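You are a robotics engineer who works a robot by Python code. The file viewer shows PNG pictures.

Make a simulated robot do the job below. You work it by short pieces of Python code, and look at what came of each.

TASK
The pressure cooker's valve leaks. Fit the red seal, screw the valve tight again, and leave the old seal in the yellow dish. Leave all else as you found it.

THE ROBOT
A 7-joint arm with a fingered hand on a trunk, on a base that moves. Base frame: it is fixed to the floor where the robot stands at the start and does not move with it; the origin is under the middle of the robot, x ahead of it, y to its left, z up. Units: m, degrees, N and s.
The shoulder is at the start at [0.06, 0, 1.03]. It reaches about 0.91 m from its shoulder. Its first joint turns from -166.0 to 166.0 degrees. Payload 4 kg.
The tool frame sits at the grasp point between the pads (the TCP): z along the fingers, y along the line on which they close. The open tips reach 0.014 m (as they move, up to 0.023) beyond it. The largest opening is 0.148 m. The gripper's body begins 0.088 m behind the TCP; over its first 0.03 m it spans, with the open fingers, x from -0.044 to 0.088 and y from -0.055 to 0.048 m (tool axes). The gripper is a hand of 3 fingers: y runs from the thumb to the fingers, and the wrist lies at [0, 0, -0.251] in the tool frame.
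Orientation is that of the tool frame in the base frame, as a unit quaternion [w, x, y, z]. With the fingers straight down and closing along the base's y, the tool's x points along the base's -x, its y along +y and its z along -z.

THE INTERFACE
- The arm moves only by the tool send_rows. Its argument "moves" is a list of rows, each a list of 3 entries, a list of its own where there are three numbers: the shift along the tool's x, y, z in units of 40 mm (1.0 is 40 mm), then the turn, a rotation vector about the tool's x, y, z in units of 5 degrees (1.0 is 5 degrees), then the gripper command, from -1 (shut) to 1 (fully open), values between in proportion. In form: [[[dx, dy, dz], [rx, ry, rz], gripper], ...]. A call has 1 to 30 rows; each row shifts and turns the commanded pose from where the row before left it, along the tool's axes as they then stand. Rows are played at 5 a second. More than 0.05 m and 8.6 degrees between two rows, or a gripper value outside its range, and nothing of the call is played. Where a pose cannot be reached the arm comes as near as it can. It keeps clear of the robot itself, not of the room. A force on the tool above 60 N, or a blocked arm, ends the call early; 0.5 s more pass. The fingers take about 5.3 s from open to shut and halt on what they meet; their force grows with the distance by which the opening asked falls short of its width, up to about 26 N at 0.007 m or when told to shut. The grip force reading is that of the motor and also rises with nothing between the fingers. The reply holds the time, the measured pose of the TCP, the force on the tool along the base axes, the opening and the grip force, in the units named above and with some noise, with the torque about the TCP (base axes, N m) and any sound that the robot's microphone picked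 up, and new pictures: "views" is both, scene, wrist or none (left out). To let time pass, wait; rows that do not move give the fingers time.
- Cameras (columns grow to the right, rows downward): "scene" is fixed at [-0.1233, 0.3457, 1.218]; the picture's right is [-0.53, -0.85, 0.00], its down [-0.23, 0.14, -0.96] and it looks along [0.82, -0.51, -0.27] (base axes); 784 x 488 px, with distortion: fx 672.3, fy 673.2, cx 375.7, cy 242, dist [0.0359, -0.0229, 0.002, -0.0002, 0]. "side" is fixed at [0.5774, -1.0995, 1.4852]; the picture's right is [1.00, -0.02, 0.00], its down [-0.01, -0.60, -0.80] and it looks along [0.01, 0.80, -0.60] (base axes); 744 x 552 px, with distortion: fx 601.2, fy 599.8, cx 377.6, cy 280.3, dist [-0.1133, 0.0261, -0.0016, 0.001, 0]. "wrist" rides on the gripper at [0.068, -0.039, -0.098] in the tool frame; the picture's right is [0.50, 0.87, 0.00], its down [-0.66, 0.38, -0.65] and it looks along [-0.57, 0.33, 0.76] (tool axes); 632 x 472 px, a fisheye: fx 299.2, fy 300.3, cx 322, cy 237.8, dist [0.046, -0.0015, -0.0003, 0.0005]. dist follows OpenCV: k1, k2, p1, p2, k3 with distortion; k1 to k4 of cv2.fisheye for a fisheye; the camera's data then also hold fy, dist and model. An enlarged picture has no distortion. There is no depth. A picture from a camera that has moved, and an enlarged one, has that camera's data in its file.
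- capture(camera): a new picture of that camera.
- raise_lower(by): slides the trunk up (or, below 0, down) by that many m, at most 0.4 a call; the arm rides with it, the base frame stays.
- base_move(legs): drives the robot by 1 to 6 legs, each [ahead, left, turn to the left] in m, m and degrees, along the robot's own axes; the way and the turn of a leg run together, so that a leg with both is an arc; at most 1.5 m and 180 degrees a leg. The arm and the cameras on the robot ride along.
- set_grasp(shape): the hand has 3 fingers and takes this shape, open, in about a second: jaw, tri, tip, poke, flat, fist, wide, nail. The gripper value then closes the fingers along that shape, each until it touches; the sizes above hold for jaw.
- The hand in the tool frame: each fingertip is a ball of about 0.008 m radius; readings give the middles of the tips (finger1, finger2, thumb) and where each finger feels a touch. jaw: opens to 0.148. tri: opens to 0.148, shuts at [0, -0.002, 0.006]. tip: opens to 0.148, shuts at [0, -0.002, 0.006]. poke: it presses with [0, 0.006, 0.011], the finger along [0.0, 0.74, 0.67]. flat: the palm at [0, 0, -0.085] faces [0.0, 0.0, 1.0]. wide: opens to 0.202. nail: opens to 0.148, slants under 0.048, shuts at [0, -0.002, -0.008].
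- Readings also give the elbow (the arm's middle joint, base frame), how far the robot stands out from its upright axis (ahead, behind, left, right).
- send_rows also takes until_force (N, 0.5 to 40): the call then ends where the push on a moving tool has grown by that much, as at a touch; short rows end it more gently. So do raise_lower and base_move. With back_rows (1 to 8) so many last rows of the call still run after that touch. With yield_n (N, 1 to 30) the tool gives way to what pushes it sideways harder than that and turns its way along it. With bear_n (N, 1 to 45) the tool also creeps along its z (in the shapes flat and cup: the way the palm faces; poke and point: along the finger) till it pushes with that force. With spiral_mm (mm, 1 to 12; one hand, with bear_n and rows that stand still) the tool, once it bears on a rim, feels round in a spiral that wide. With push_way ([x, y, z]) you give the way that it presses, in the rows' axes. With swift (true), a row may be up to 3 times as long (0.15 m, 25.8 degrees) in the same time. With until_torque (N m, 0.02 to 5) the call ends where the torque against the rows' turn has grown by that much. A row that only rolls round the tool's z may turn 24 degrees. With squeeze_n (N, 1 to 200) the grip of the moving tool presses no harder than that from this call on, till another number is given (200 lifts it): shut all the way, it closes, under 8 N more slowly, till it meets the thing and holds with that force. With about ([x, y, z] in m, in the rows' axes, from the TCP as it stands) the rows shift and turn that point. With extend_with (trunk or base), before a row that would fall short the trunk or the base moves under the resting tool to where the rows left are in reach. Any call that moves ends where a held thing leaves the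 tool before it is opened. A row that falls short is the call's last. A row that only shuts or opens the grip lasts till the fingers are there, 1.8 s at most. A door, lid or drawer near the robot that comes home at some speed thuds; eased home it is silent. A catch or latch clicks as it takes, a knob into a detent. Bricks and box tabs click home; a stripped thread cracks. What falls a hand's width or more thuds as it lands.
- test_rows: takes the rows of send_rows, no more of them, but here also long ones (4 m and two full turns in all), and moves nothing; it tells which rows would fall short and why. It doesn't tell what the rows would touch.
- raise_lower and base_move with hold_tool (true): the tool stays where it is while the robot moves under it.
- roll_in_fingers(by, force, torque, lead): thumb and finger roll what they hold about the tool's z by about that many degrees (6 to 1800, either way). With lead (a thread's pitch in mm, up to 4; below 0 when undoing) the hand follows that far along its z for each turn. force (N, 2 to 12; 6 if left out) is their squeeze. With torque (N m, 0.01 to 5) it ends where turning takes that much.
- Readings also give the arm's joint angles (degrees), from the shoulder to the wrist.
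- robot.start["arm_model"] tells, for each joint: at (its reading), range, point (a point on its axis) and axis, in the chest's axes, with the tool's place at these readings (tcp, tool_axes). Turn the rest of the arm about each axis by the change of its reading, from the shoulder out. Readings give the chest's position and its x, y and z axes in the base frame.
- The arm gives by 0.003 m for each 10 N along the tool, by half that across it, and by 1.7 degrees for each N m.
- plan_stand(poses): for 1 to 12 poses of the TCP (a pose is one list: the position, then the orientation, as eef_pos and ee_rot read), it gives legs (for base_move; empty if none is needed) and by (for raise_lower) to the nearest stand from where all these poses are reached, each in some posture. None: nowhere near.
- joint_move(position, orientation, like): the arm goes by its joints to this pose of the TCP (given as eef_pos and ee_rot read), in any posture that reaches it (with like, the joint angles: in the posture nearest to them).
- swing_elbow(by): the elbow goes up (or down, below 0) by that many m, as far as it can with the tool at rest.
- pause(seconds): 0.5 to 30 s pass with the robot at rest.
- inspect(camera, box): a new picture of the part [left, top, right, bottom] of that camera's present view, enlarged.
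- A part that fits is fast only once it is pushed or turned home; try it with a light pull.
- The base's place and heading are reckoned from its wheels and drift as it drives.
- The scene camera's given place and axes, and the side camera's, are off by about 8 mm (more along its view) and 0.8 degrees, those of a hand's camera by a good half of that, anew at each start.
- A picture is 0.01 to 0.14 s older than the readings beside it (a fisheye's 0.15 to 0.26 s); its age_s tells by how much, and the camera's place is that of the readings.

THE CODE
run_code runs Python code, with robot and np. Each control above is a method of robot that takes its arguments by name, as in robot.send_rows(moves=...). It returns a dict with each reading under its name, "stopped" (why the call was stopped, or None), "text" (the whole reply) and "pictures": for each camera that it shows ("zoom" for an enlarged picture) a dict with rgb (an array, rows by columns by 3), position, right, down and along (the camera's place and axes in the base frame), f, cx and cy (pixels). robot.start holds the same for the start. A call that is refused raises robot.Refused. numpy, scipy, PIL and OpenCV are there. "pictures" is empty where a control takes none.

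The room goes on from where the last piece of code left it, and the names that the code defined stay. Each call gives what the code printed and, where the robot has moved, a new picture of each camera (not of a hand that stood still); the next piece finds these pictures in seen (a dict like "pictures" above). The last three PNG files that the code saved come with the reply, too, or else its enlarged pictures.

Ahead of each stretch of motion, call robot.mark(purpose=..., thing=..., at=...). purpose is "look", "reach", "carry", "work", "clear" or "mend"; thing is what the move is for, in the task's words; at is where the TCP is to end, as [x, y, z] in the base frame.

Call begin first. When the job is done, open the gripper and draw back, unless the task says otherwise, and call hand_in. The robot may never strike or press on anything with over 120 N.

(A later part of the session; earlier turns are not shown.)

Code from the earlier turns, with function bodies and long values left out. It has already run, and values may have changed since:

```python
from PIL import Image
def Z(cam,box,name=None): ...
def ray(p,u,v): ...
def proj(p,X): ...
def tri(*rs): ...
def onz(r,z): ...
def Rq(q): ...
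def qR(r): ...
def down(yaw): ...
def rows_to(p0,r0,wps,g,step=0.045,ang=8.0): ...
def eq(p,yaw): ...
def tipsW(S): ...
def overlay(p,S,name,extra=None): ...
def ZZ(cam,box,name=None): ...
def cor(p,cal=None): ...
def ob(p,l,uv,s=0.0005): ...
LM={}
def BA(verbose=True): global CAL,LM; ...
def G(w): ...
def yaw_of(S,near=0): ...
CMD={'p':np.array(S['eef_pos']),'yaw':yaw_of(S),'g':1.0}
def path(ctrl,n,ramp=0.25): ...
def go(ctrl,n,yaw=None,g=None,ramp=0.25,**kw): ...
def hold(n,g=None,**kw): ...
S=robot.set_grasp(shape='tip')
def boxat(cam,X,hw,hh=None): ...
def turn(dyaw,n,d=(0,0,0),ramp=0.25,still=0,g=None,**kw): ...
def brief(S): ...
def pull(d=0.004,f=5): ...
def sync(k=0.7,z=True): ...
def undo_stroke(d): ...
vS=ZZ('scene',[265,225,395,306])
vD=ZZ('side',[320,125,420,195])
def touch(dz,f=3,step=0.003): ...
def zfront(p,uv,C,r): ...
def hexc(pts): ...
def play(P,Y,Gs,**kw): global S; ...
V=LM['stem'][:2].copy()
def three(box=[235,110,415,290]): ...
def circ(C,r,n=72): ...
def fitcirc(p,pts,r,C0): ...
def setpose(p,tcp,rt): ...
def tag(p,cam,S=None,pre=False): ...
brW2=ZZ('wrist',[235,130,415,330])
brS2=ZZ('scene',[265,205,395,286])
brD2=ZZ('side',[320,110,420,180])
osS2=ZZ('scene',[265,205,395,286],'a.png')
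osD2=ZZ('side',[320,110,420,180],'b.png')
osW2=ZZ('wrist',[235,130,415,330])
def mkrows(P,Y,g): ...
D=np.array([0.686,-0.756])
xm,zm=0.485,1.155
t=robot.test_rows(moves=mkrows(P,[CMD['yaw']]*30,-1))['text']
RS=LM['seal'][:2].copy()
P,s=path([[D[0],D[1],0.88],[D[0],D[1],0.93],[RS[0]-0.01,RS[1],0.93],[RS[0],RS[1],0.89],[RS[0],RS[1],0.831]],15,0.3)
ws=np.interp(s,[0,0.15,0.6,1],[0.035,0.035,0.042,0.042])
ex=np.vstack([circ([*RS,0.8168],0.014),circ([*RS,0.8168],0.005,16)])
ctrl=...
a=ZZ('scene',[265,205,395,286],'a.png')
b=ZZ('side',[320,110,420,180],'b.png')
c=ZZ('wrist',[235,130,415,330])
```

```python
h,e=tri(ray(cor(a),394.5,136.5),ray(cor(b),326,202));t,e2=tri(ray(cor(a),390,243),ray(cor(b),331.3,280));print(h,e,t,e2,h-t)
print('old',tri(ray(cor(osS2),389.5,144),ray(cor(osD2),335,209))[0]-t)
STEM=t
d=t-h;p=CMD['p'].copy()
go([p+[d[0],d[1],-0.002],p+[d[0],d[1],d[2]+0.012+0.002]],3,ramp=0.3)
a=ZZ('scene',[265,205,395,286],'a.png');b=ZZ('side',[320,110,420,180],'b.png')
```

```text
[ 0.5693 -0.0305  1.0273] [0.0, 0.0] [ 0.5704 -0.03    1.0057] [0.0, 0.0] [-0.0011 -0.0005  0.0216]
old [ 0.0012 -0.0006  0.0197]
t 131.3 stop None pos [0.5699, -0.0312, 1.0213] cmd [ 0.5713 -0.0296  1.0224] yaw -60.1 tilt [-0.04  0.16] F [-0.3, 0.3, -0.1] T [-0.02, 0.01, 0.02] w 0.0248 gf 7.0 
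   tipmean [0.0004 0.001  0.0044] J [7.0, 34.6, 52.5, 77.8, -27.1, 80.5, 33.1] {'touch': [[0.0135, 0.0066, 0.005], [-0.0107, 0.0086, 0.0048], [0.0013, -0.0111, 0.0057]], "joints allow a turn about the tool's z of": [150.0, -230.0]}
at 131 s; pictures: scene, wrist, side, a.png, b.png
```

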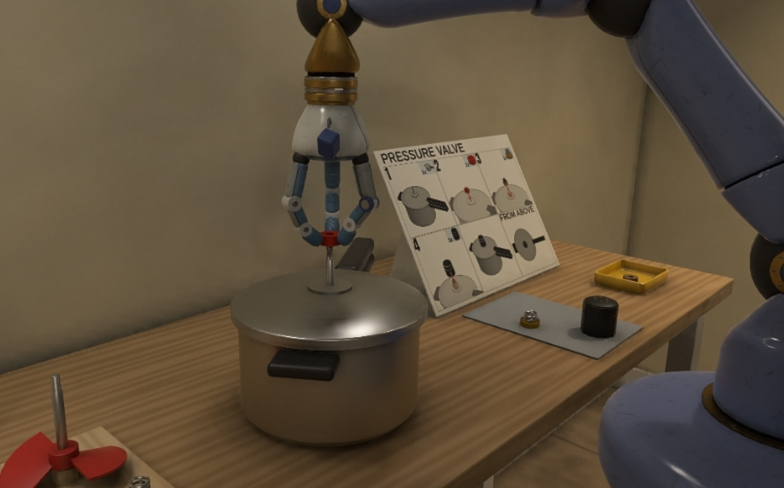

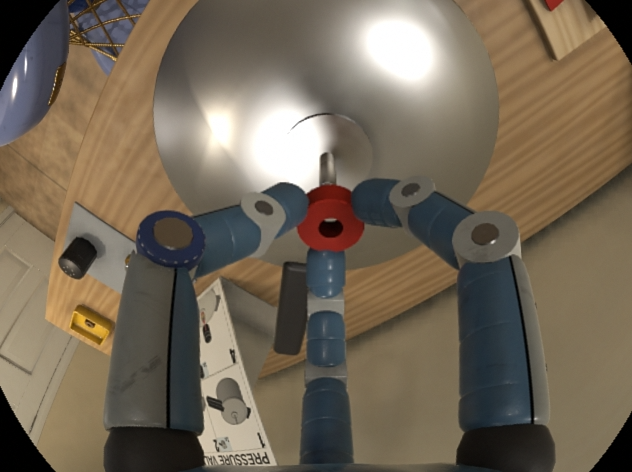

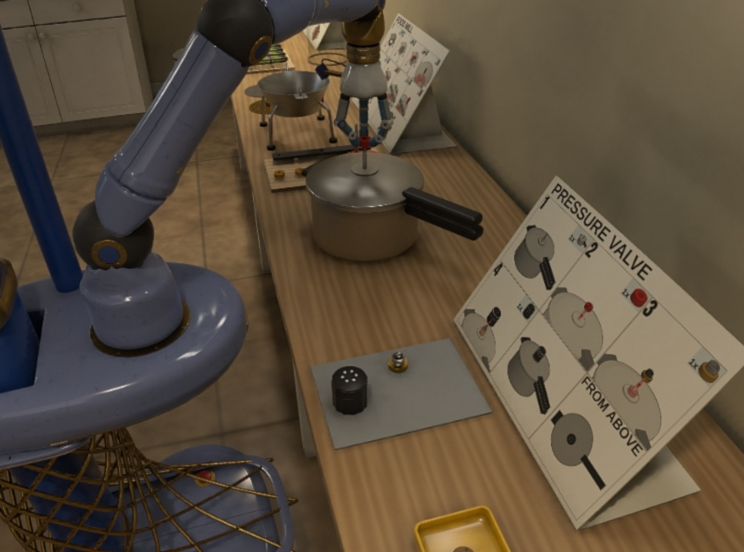

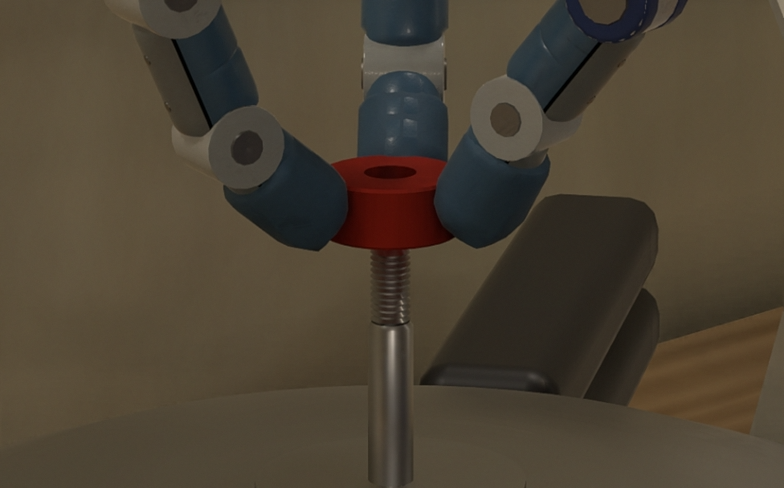

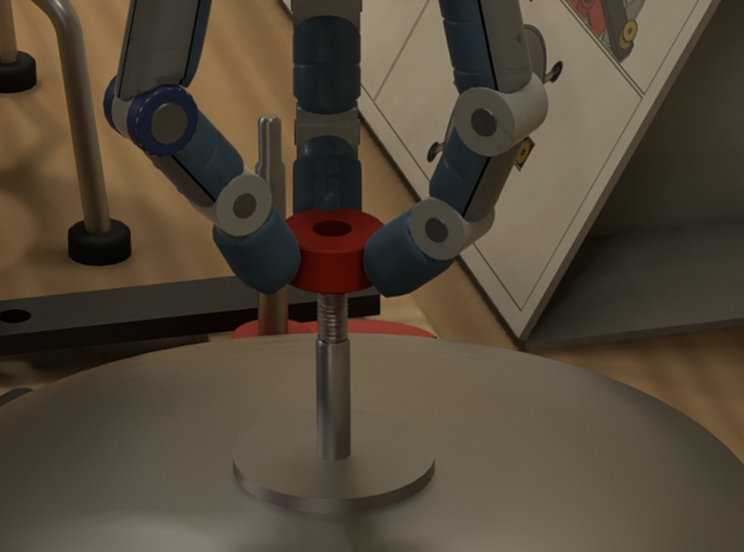

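```python
h,e=tri(ray(cor(a),390,172),ray(cor(b),332,228.5));d=STEM-h;print(d)
robot.mark(purpose='work',thing="slide the red seal down the stem onto its seat",at=[V[0],V[1],0.972])
def slide(dxy,dz,f=3,step=0.004):
    n=int(np.ceil(dz/step));p=CMD['p'].copy()
    return play([p+[dxy[0],dxy[1],-dz*(i+1)/n] for i in range(n)],[CMD['yaw']]*n,[CMD['g']]*n,until_force=f)
slide(d[:2],0.056,3)
a,b,c=three([235,130,415,330])
```

```text
[-0.0003  0.0002 -0.0143]
t 133.1 stop stopped in row 7: the force on the tool changed by as much as was asked; the commanded pose now lies on the row's line, as far along as the tool got pos [0.57, -0.0309, 1.0027] cmd [ 0.5709 -0.0294  1.0027] yaw -60.0 tilt [0. 0.] F [-0.5, -0.9, 0.7] T [0.01, 0.0, 0.0] w 0.0248 gf 7.8 
   tipmean [0.0001 0.0009 0.0047] J [6.7, 35.3, 51.5, 80.0, -27.6, 77.7, 33.6] {'touch': [[0.013, 0.0066, 0.0045], [-0.0109, 0.0079, 0.0052], [0.0014, -0.0118, 0.0044]], "joints allow a turn about the tool's z of": [150.0, -230.0]}
at 133 s; pictures: scene, wrist, side, a.png, b.png, c.png
```

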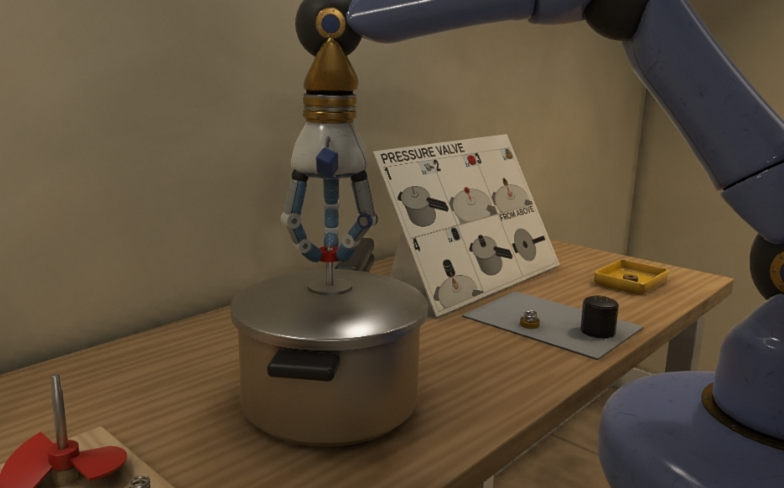

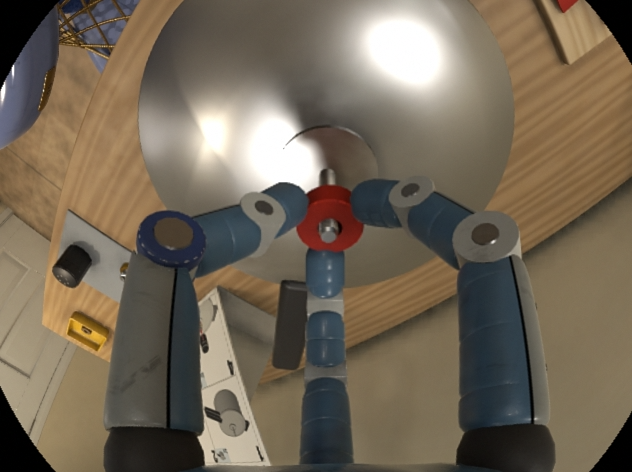

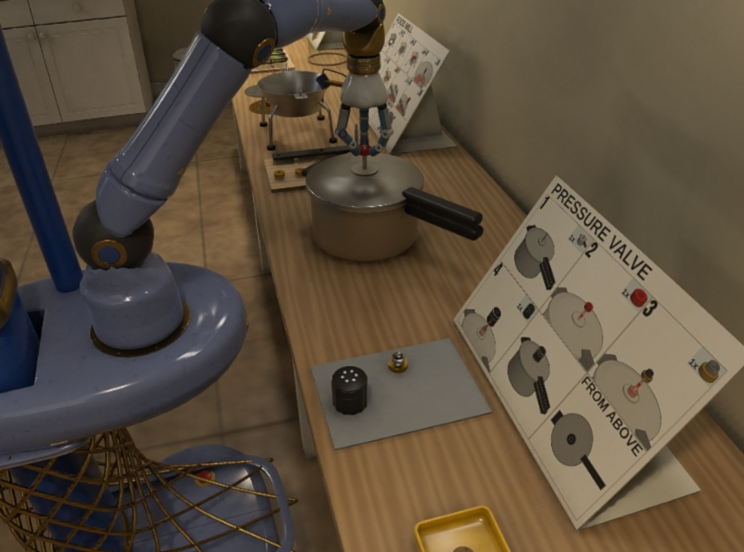

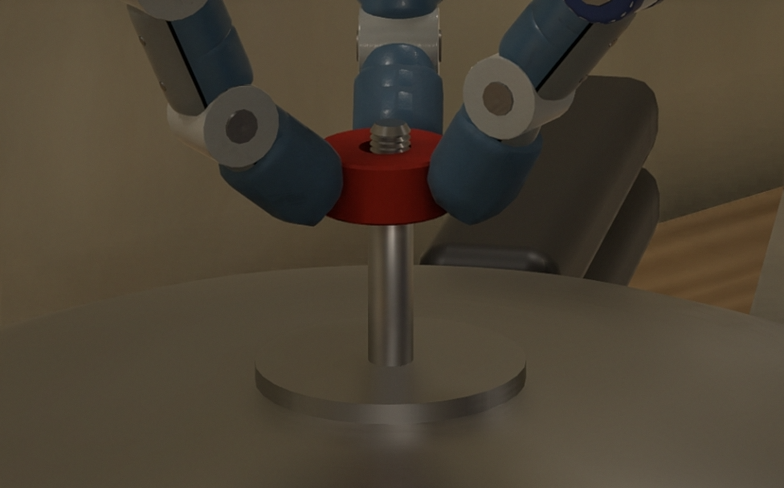

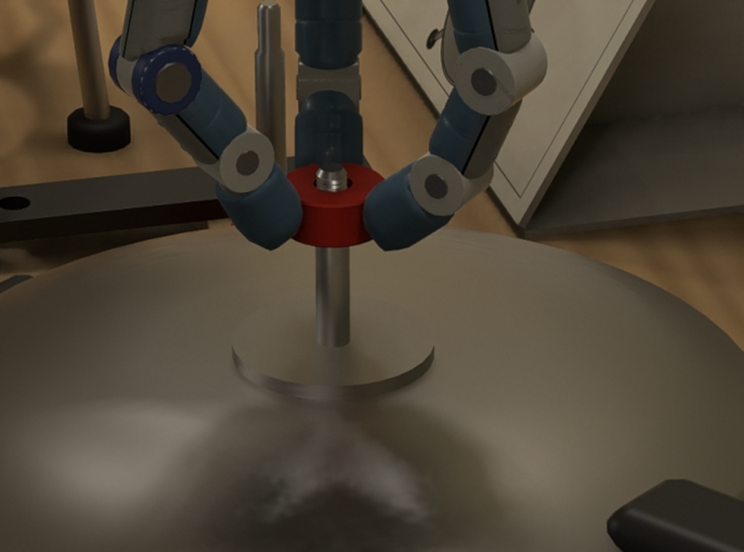

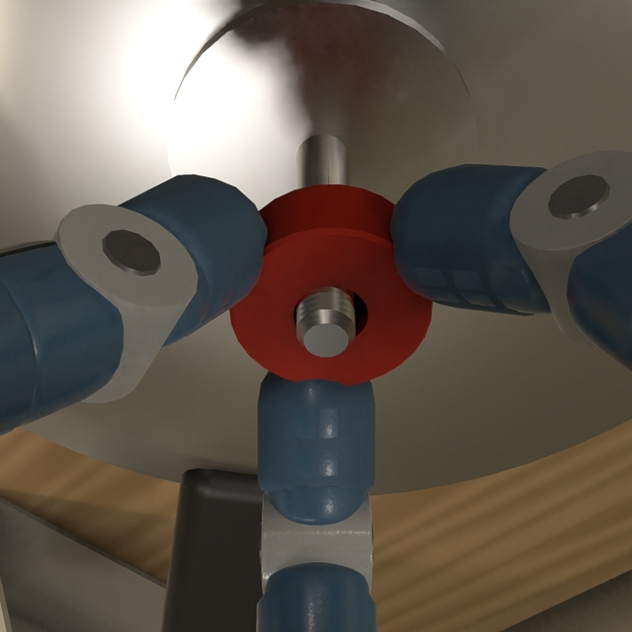

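```python
h,e=tri(ray(cor(a),385,146),ray(cor(b),333,183));d=STEM-h;print(d,e)
p=CMD['p'].copy()+[d[0],d[1],0]
P=[p]+[p-[0,0,z] for z in [0.001,0.003,0.006,0.010,0.014,0.018,0.022,0.026,0.030,0.033,0.036,0.038]]
play(P,[CMD['yaw']]*len(P),[-1]*len(P),until_force=3)
a,b,c=three([235,130,415,330])
```

```text
[-0.0005 -0.0008  0.0048] [0.0, 0.0]
t 136.1 stop stopped in row 13: the force on the tool changed by as much as was asked; the commanded pose now lies on the row's line, as far along as the tool got pos [0.5685, -0.0321, 0.9713] cmd [ 0.5704 -0.0302  0.9713] yaw -60.0 tilt [0. 0.] F [0.5, 0.3, 0.7] T [0.01, -0.03, 0.02] w 0.0242 gf 6.7 
   tipmean [-0.0002  0.0014  0.0046] J [6.8, 36.3, 50.2, 84.2, -28.4, 72.8, 34.6] {'touch': [[0.0129, 0.0066, 0.0049], [-0.0127, 0.0091, 0.0058], [0.0008, -0.0126, 0.0055]], "joints allow a turn about the tool's z of": [150.0, -230.0]}
at 136 s; pictures: scene, wrist, side, a.png, b.png, c.png
```

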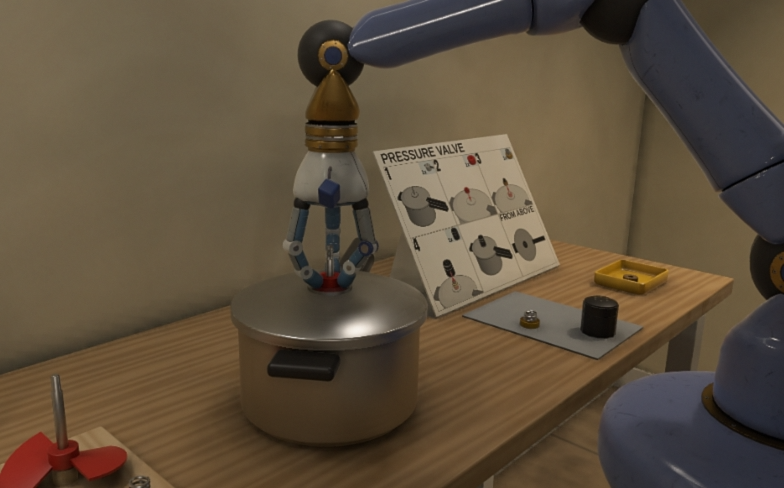

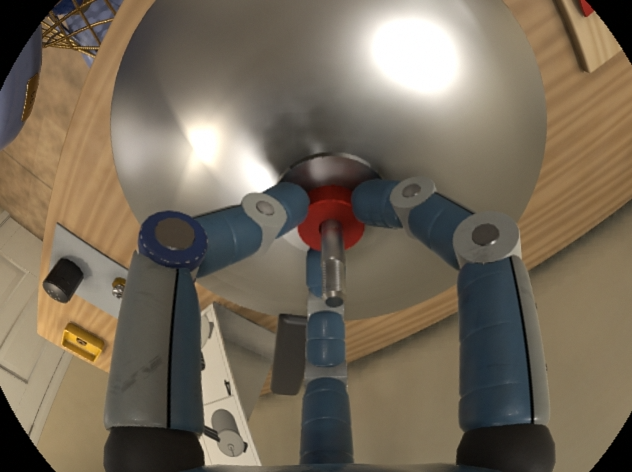

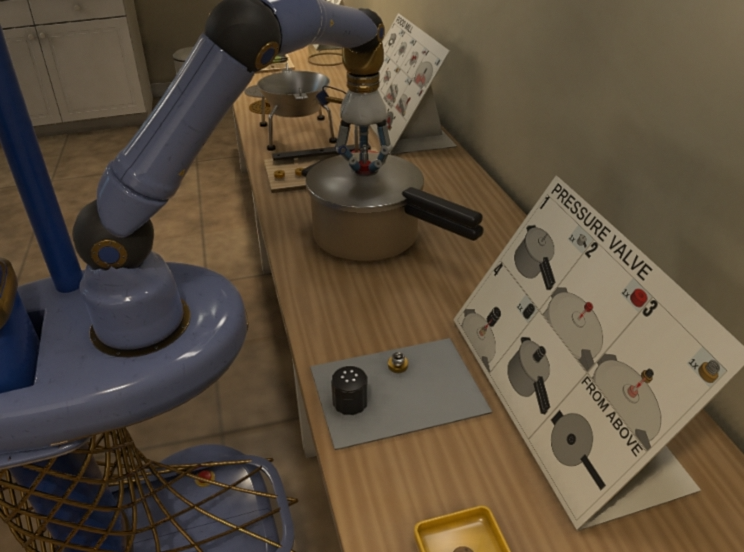

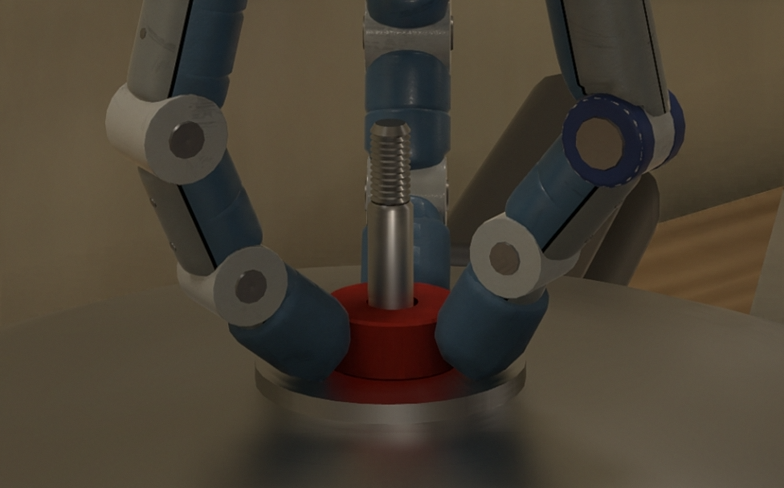

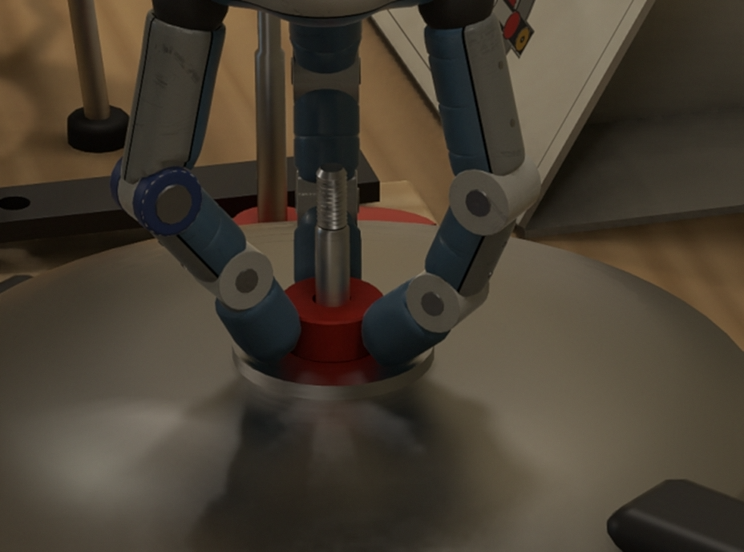

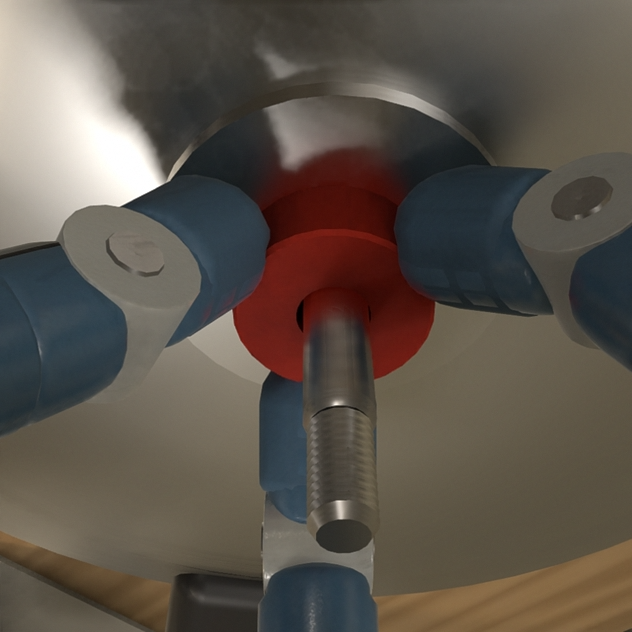

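```python
bmS=ZZ('scene',[465,275,595,356]);bmD=ZZ('side',[350,325,450,400])
BR=np.array([0.6240,-0.4250])
robot.mark(purpose='clear',thing="the red seal on the stem",at=[V[0],V[1],1.04])
hold(1,g=G(0.038));sync(0.6)
robot.mark(purpose='reach',thing="the brass spring plate",at=[BR[0],BR[1],0.819])
P,s=path([[V[0],V[1],1.05],[V[0],V[1],1.09],[V[0],V[1],1.12],[0.62,-0.2,1.07],[BR[0]+0.01,BR[1],1.02],[BR[0],BR[1],0.93],[BR[0],BR[1],0.831]],22,0.3)
print(P[:7],P[-6:])
ws=np.interp(s,[0,0.15,0.6,1],[0.038,0.038,0.046,0.046])
play(P,[CMD['yaw']]*len(P),[G(w) for w in ws])
a=ZZ('scene',[465,275,595,356]);b=ZZ('side',[350,325,450,400]);c=ZZ('wrist',[235,130,415,330])
ex=np.vstack([circ([*BR,0.8142],0.016)])
overlay(cor(a),S,'a.png',ex);overlay(cor(b),S,'b.png',ex);overlay(cor(c),S,'c.png',ex);print(c['tcp'])
```

```text
t 137.3 stop None pos [0.5685, -0.0319, 0.9715] cmd [ 0.5704 -0.0302  0.9713] yaw -60.0 tilt [0. 0.] F [-0.3, -0.1, 0.9] T [0.02, -0.01, 0.0] w 0.0405 gf 0.0 
   tipmean [0.0001 0.0006 0.0053] J [6.8, 36.3, 50.2, 84.2, -28.4, 72.7, 34.6] {'mean force': [-0.08, 0.07, 0.71], "joints allow a turn about the tool's z of": [150.0, -230.0]}
[[ 0.5693 -0.0312  0.9744]
 [ 0.5694 -0.0311  0.9834]
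 [ 0.5696 -0.0309  0.9984]
 [ 0.5699 -0.0311  1.0194]
 [ 0.5711 -0.0346  1.046 ]
 [ 0.5758 -0.054   1.071 ]
 [ 0.5838 -0.0911  1.078 ]] [[ 0.6251 -0.4165  0.9051]
 [ 0.6247 -0.4226  0.8788]
 [ 0.6243 -0.4246  0.858 ]
 [ 0.6241 -0.425   0.843 ]
 [ 0.624  -0.425   0.834 ]
 [ 0.624  -0.425   0.831 ]]
t 142.1 stop None pos [0.6252, -0.4254, 0.8301] cmd [ 0.624 -0.425  0.831] yaw -60.2 tilt [0.06 0.1 ] F [0.2, -0.2, 0.1] T [0.02, 0.03, 0.02] w 0.0467 gf 0.0 
   tipmean [ 0.     -0.0006  0.006 ] J [54.9, 33.1, 38.1, 114.0, -29.6, 42.8, -10.6] {"joints allow a turn about the tool's z of": [260.0, -190.0]}
a.png [307.111  254.3661] 30.221240547723205
a.png [363.3361 192.4339] 29.041452029301308
a.png [502.2876 254.3193] 30.171839724977396
b.png [365.4456 147.5085] 36.194687350597015
b.png [494.3792 289.1532] 37.5945698229003
b.png [251.5575 293.2418] 37.620065776082406
c.png [516.7272 206.7532] 61.81303996951287
c.png [312.5111 444.0452] 49.51566401764636
c.png [113.1789 206.1799] 62.02592398566159
[ 0.6245 -0.4247  0.83  ]
at 142 s; pictures: scene, wrist, side, a.png, b.png, c.png
```

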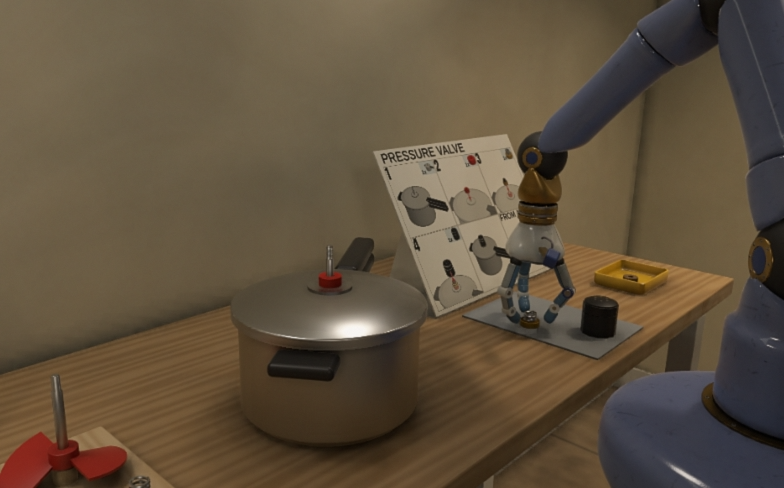

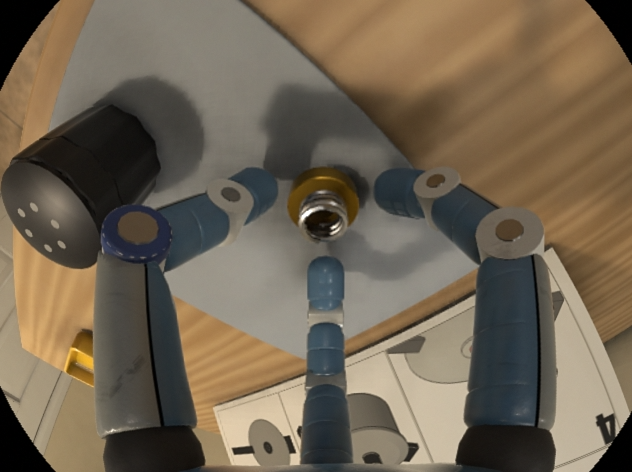

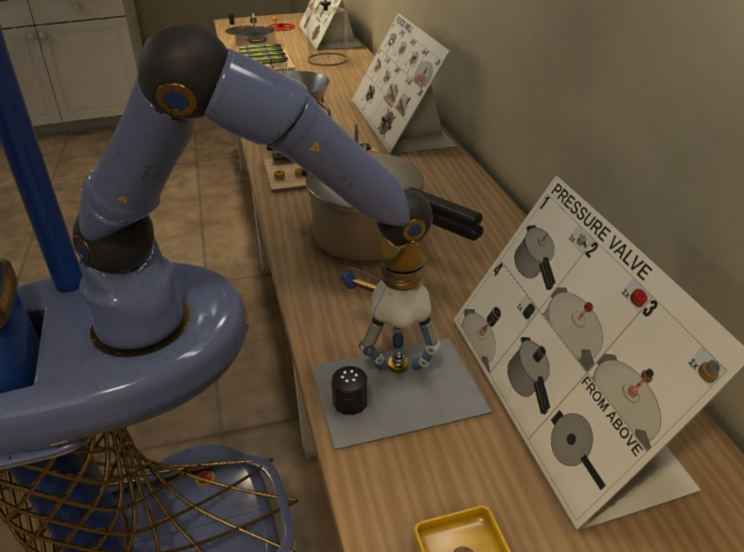

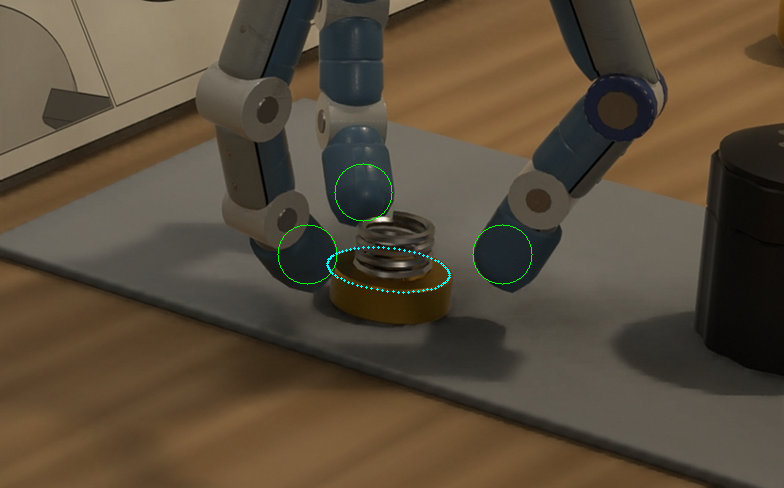

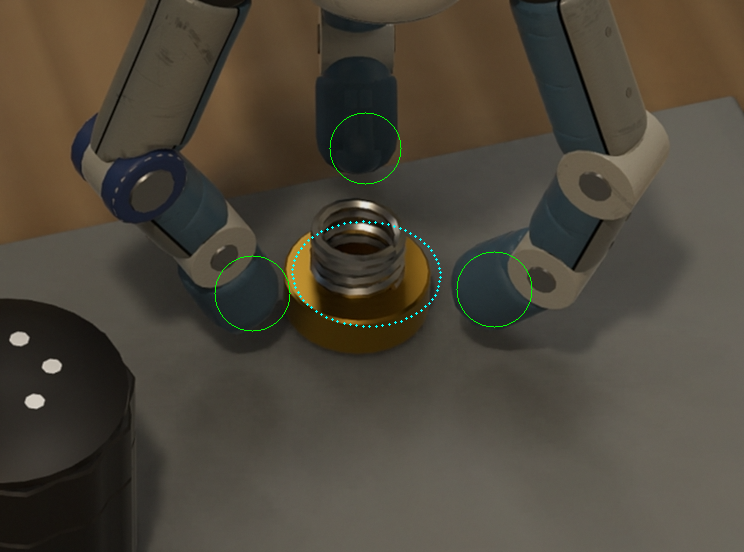

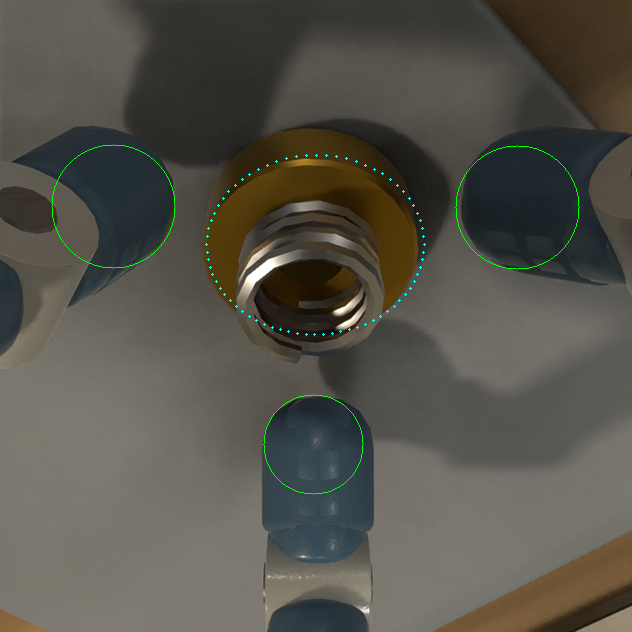

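```python
CMD['p']=np.array([0.6236,-0.4243,0.830]);BR=np.array([0.6223,-0.4246])
go([[BR[0],BR[1],0.827],[BR[0],BR[1],0.8190]],3,g=G(0.041),ramp=0.3)
hold(3,g=-1,squeeze_n=10)
rW=ZZ('wrist',[235,130,415,330])
if 0.024<S['gripper_width']<0.032:
    robot.mark(purpose='carry',thing="the brass spring plate, onto the valve's stem",at=[V[0],V[1],0.983])
    ctrl=[[BR[0],BR[1],0.93],[BR[0]+0.015,BR[1]+0.02,1.02],[0.635,-0.22,1.06],[V[0],V[1],1.10],[V[0],V[1],1.06],[V[0],V[1],1.026]]
    go(ctrl,20,ramp=0.3)
a=ZZ('scene',[265,205,395,286]);b=ZZ('side',[320,110,420,180]);c=ZZ('wrist',[235,130,415,330])
Image.fromarray(np.hstack([a['rgb'],brS2['rgb']])).save('a.png');Image.fromarray(np.hstack([b['rgb'],brD2['rgb']])).save('b.png');Image.fromarray(np.hstack([c['rgb'],brW2['rgb']])).save('c.png')
```

```text
t 143.2 stop None pos [0.6218, -0.4273, 0.8191] cmd [ 0.6223 -0.4246  0.819 ] yaw -60.0 tilt [0. 0.] F [-1.3, 0.1, 0.8] T [0.01, 0.0, -0.02] w 0.0399 gf 0.0 
   tipmean [0.0001 0.     0.0056] J [54.3, 34.0, 37.0, 114.7, -30.7, 41.2, -10.0] {'touch': [None, [-0.0225, 0.014, 0.0146], [0.0003, -0.0305, 0.0154]], "joints allow a turn about the tool's z of": [260.0, -190.0]}
t 144.7 stop None pos [0.6217, -0.4277, 0.8189] cmd [ 0.6223 -0.4246  0.819 ] yaw -60.0 tilt [-0.16 -0.04] F [-0.6, -0.3, 0.4] T [-0.01, 0.05, 0.03] w 0.0266 gf 9.8 
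   tipmean [0.0003 0.0008 0.0057] J [54.3, 34.0, 37.0, 114.7, -30.7, 41.3, -10.0] {'mean force': [0.41, -0.46, 1.54], 'touch': [[0.0148, 0.0078, 0.0049], [-0.0136, 0.007, 0.0045], [-0.0008, -0.0141, 0.0065]], "joints allow a turn about the tool's z of": [260.0, -190.0]}
t 149.0 stop None pos [0.5734, -0.0318, 1.0245] cmd [ 0.5702 -0.0301  1.026 ] yaw -60.2 tilt [0. 0.] F [0.0, -1.4, 0.2] T [0.01, -0.01, 0.01] w 0.0267 gf 10.3 
   tipmean [0.0002 0.0002 0.0056] J [5.6, 34.0, 50.0, 76.7, -25.7, 80.8, 31.7] {'touch': [[0.0153, 0.0065, 0.0048], [-0.0148, 0.0074, 0.0049], [0.0, -0.0139, 0.0053]], "joints allow a turn about the tool's z of": [150.0, -230.0]}
at 149 s; pictures: scene, wrist, side, a.png, b.png, c.png
```

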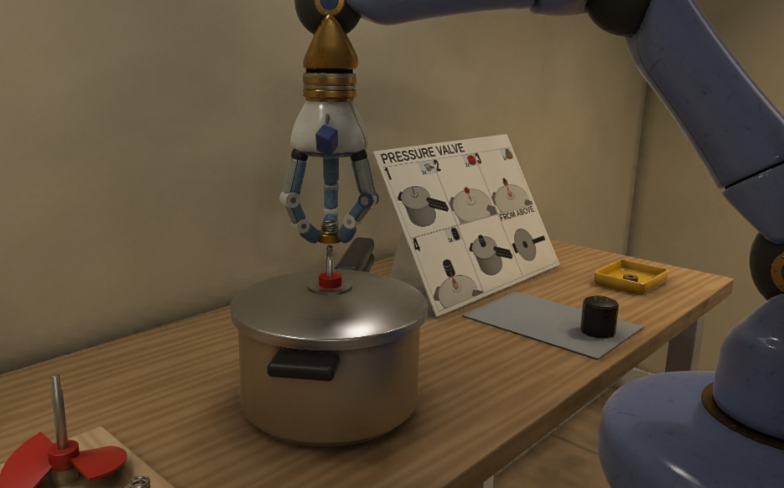

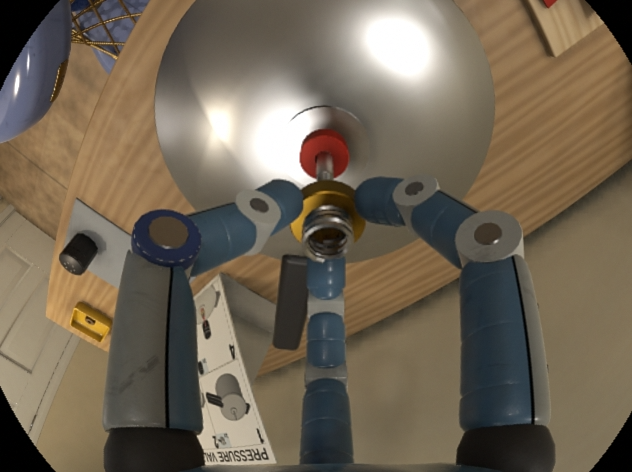

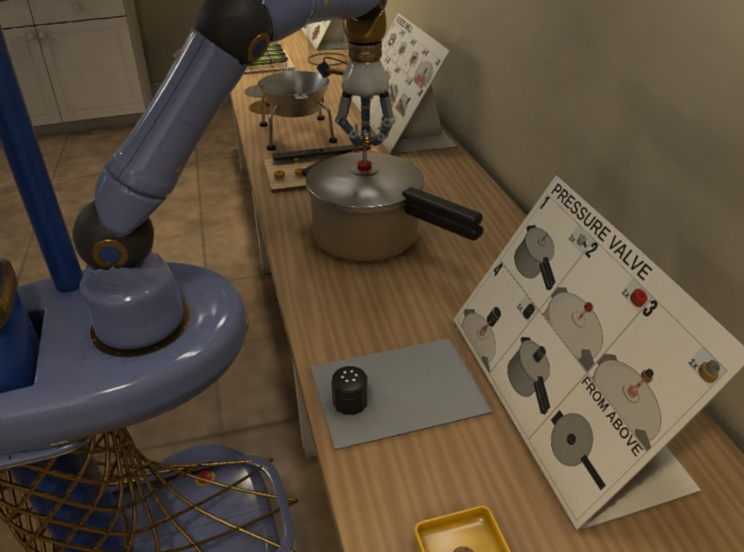

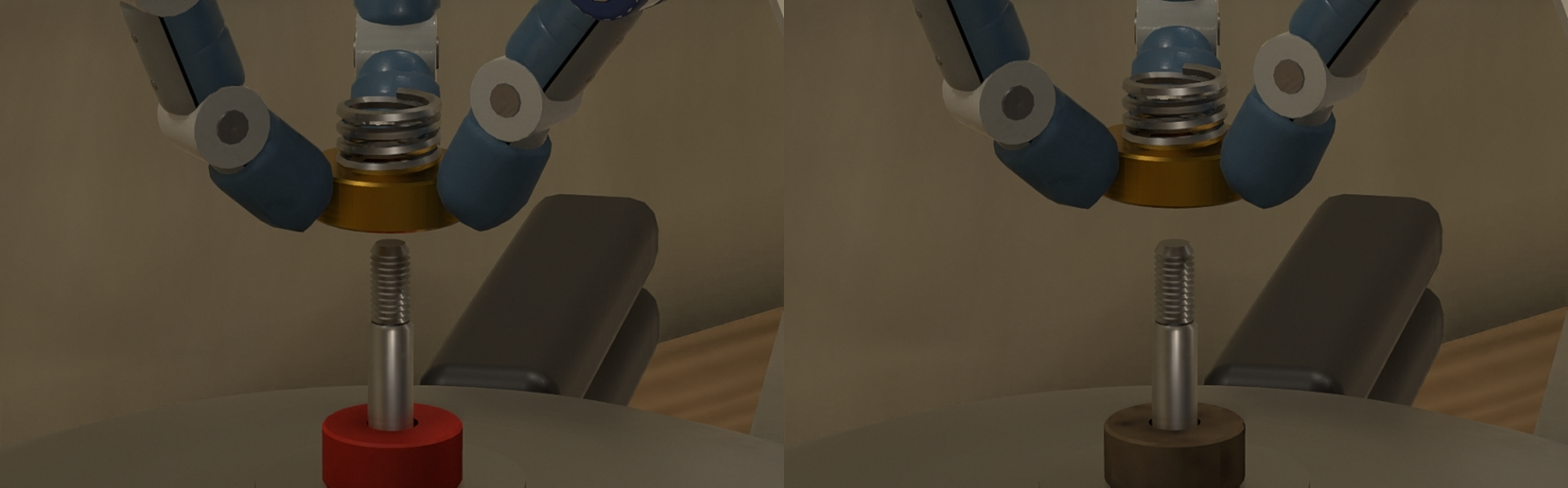

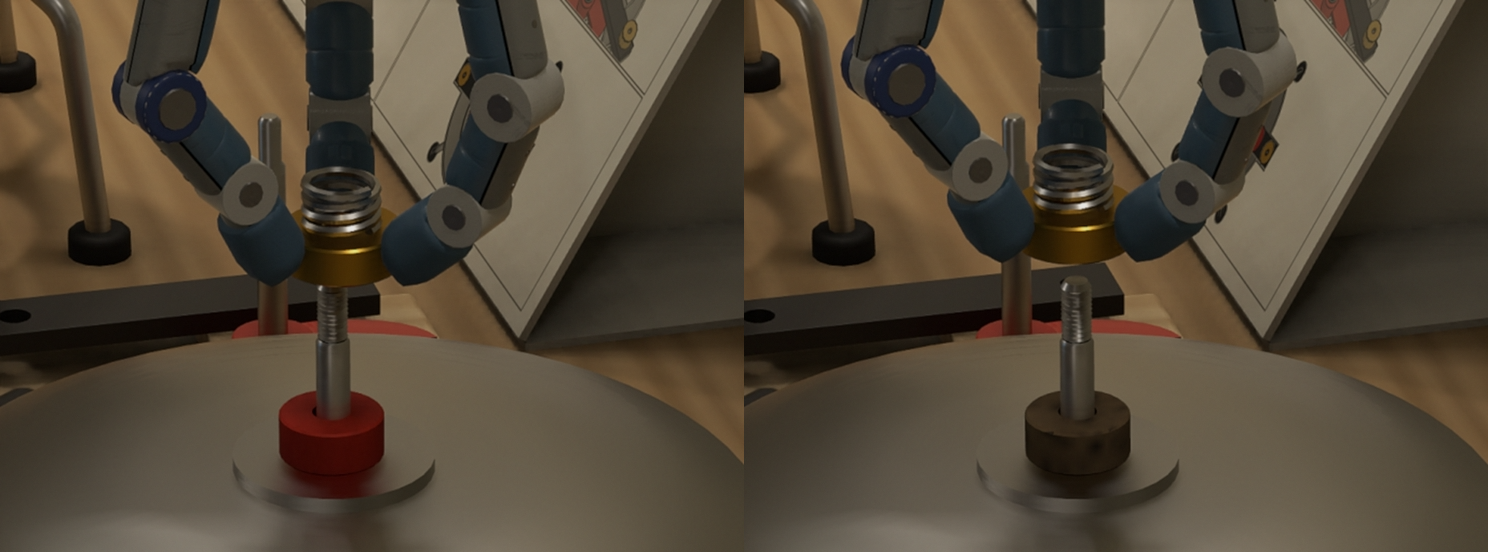

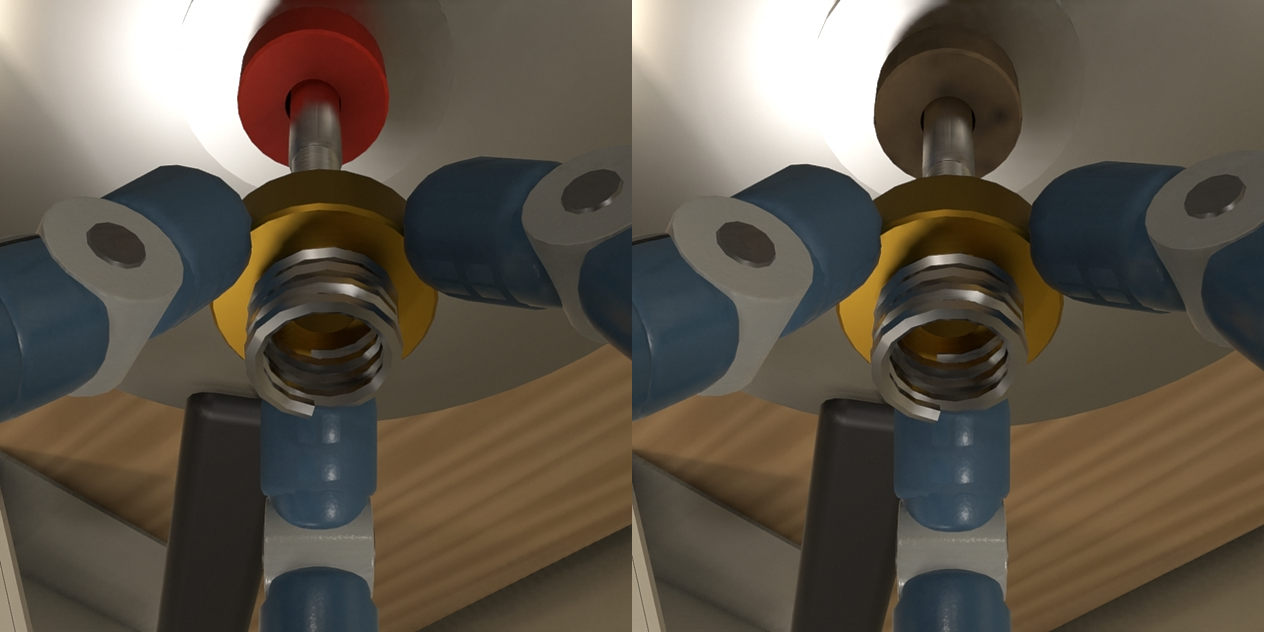

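```python
def axis_xy(pS,uS,pD,uD):
    (o1,d1),(o2,d2)=ray(cor(pS),*uS),ray(cor(pD),*uD)
    k=np.linalg.solve(np.c_[d1[:2],-d2[:2]],(o2-o1)[:2]);return (o1+k[0]*d1)[:2]
print('ref',axis_xy(vS,(390,225),vD,(332,243))-STEM[:2])
d=STEM[:2]-axis_xy(a,(388.8,130),b,(341,200));print(d, zfront(a,(389,233),V,0.016))
p=CMD['p'].copy()
go([p+[d[0],d[1],-0.001],p+[d[0],d[1],-0.004]],3,ramp=0.3)
a=ZZ('scene',[265,205,395,286],'a.png');b=ZZ('side',[320,110,420,180],'b.png')
```

```text
ref [ 0.0001 -0.    ]
[-0.0028  0.0013] 1.0121937271595483
t 149.8 stop None pos [0.5684, -0.0296, 1.0211] cmd [ 0.5675 -0.0288  1.022 ] yaw -60.2 tilt [0. 0.] F [0.4, -0.4, 0.3] T [-0.02, 0.0, 0.02] w 0.0267 gf 10.2 
   tipmean [0.0002 0.0002 0.0056] J [5.4, 33.8, 50.0, 77.7, -25.6, 80.0, 32.3] {'touch': [[0.015, 0.0072, 0.0044], [-0.0151, 0.0073, 0.0054], [0.0, -0.0131, 0.0062]], "joints allow a turn about the tool's z of": [150.0, -230.0]}
at 150 s; pictures: scene, wrist, side, a.png, b.png
```

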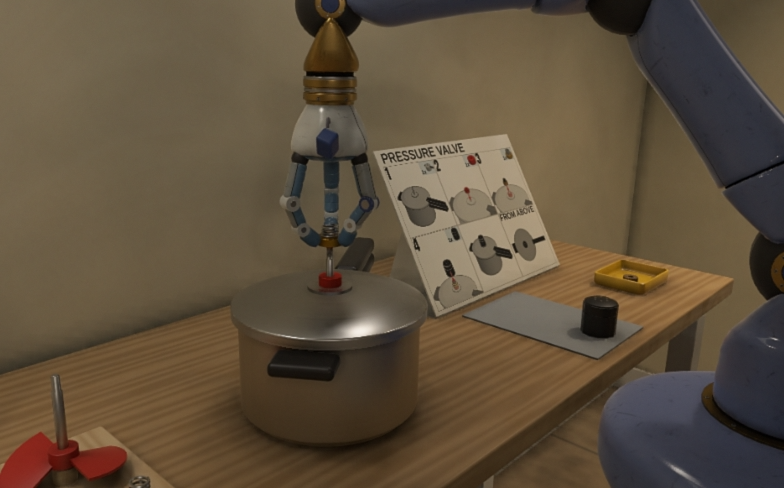

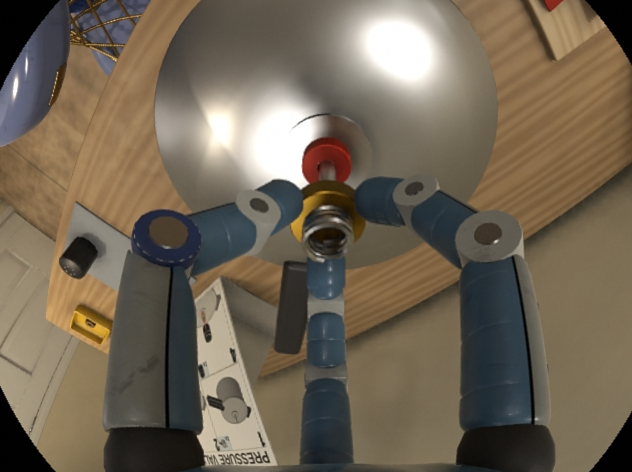

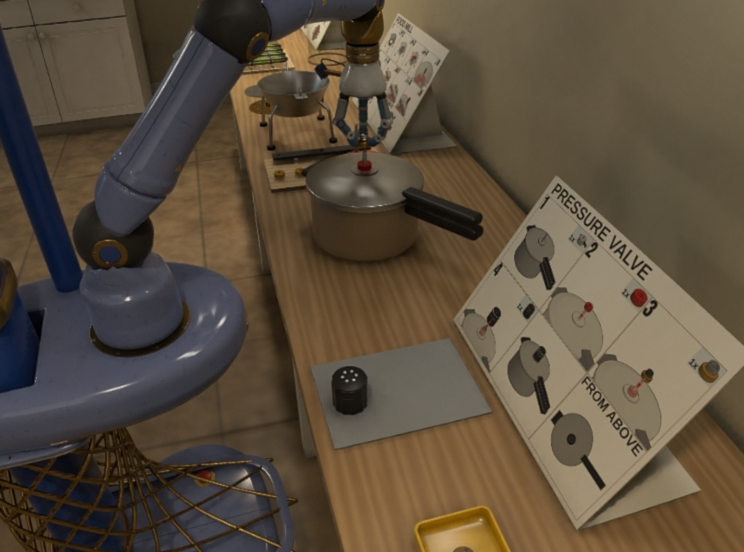

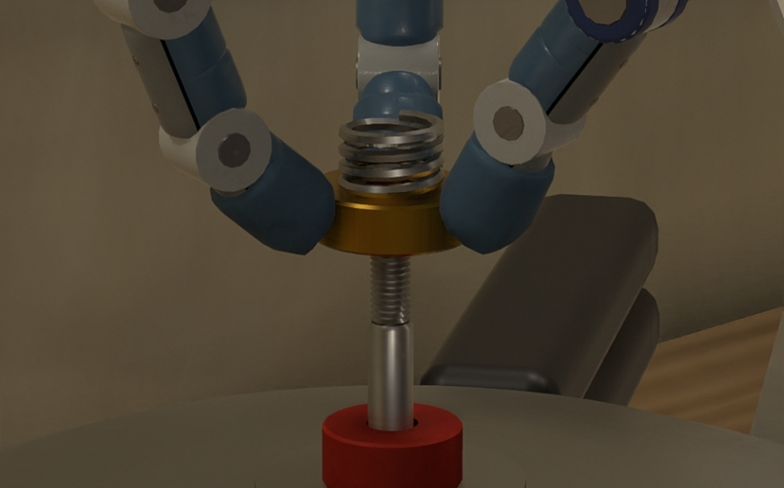

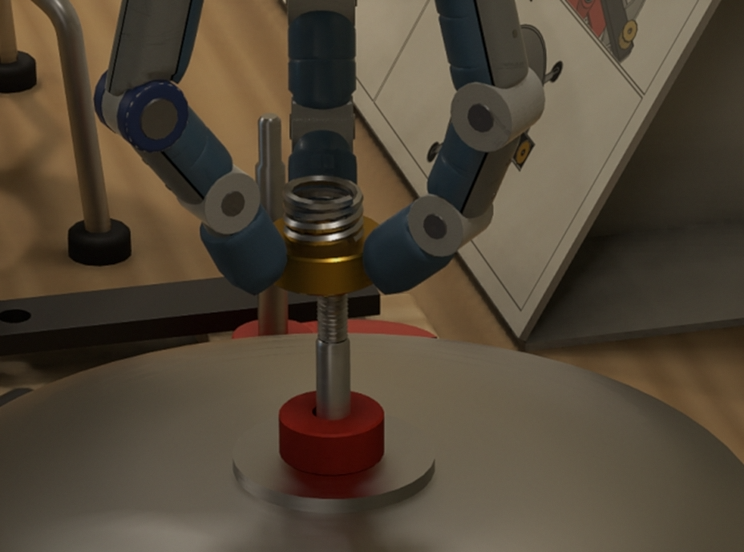

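```python
d=STEM[:2]-axis_xy(a,(391,152),b,(323.3,210));print(d, zfront(a,(391,255),V,0.016))
p=CMD['p'].copy()+[0.8*d[0],0.8*d[1],0]
P=[p]+[p-[0,0,z] for z in [0.001,0.003,0.006,0.009,0.012,0.014]]
play(P,[CMD['yaw']]*len(P),[-1]*len(P),until_force=3)
a=ZZ('scene',[265,205,395,286],'a.png');b=ZZ('side',[320,110,420,180],'b.png');c=ZZ('wrist',[265,160,385,290],'c.png')
```

```text
[ 0.0018 -0.0007] 1.0078095044729558
t 151.5 stop None pos [0.5706, -0.0312, 1.0074] cmd [ 0.5689 -0.0294  1.008 ] yaw -60.2 tilt [0. 0.] F [0.7, 0.1, -0.7] T [-0.02, 0.01, -0.03] w 0.0266 gf 10.4 
   tipmean [-0.     -0.0001  0.0054] J [5.5, 34.3, 49.4, 79.4, -25.9, 78.0, 32.5] {'touch': [[0.0144, 0.0072, 0.0054], [-0.0137, 0.0076, 0.005], [-0.0006, -0.0148, 0.0062]], "joints allow a turn about the tool's z of": [150.0, -230.0]}
at 152 s; pictures: scene, wrist, side, a.png, b.png, c.png
```

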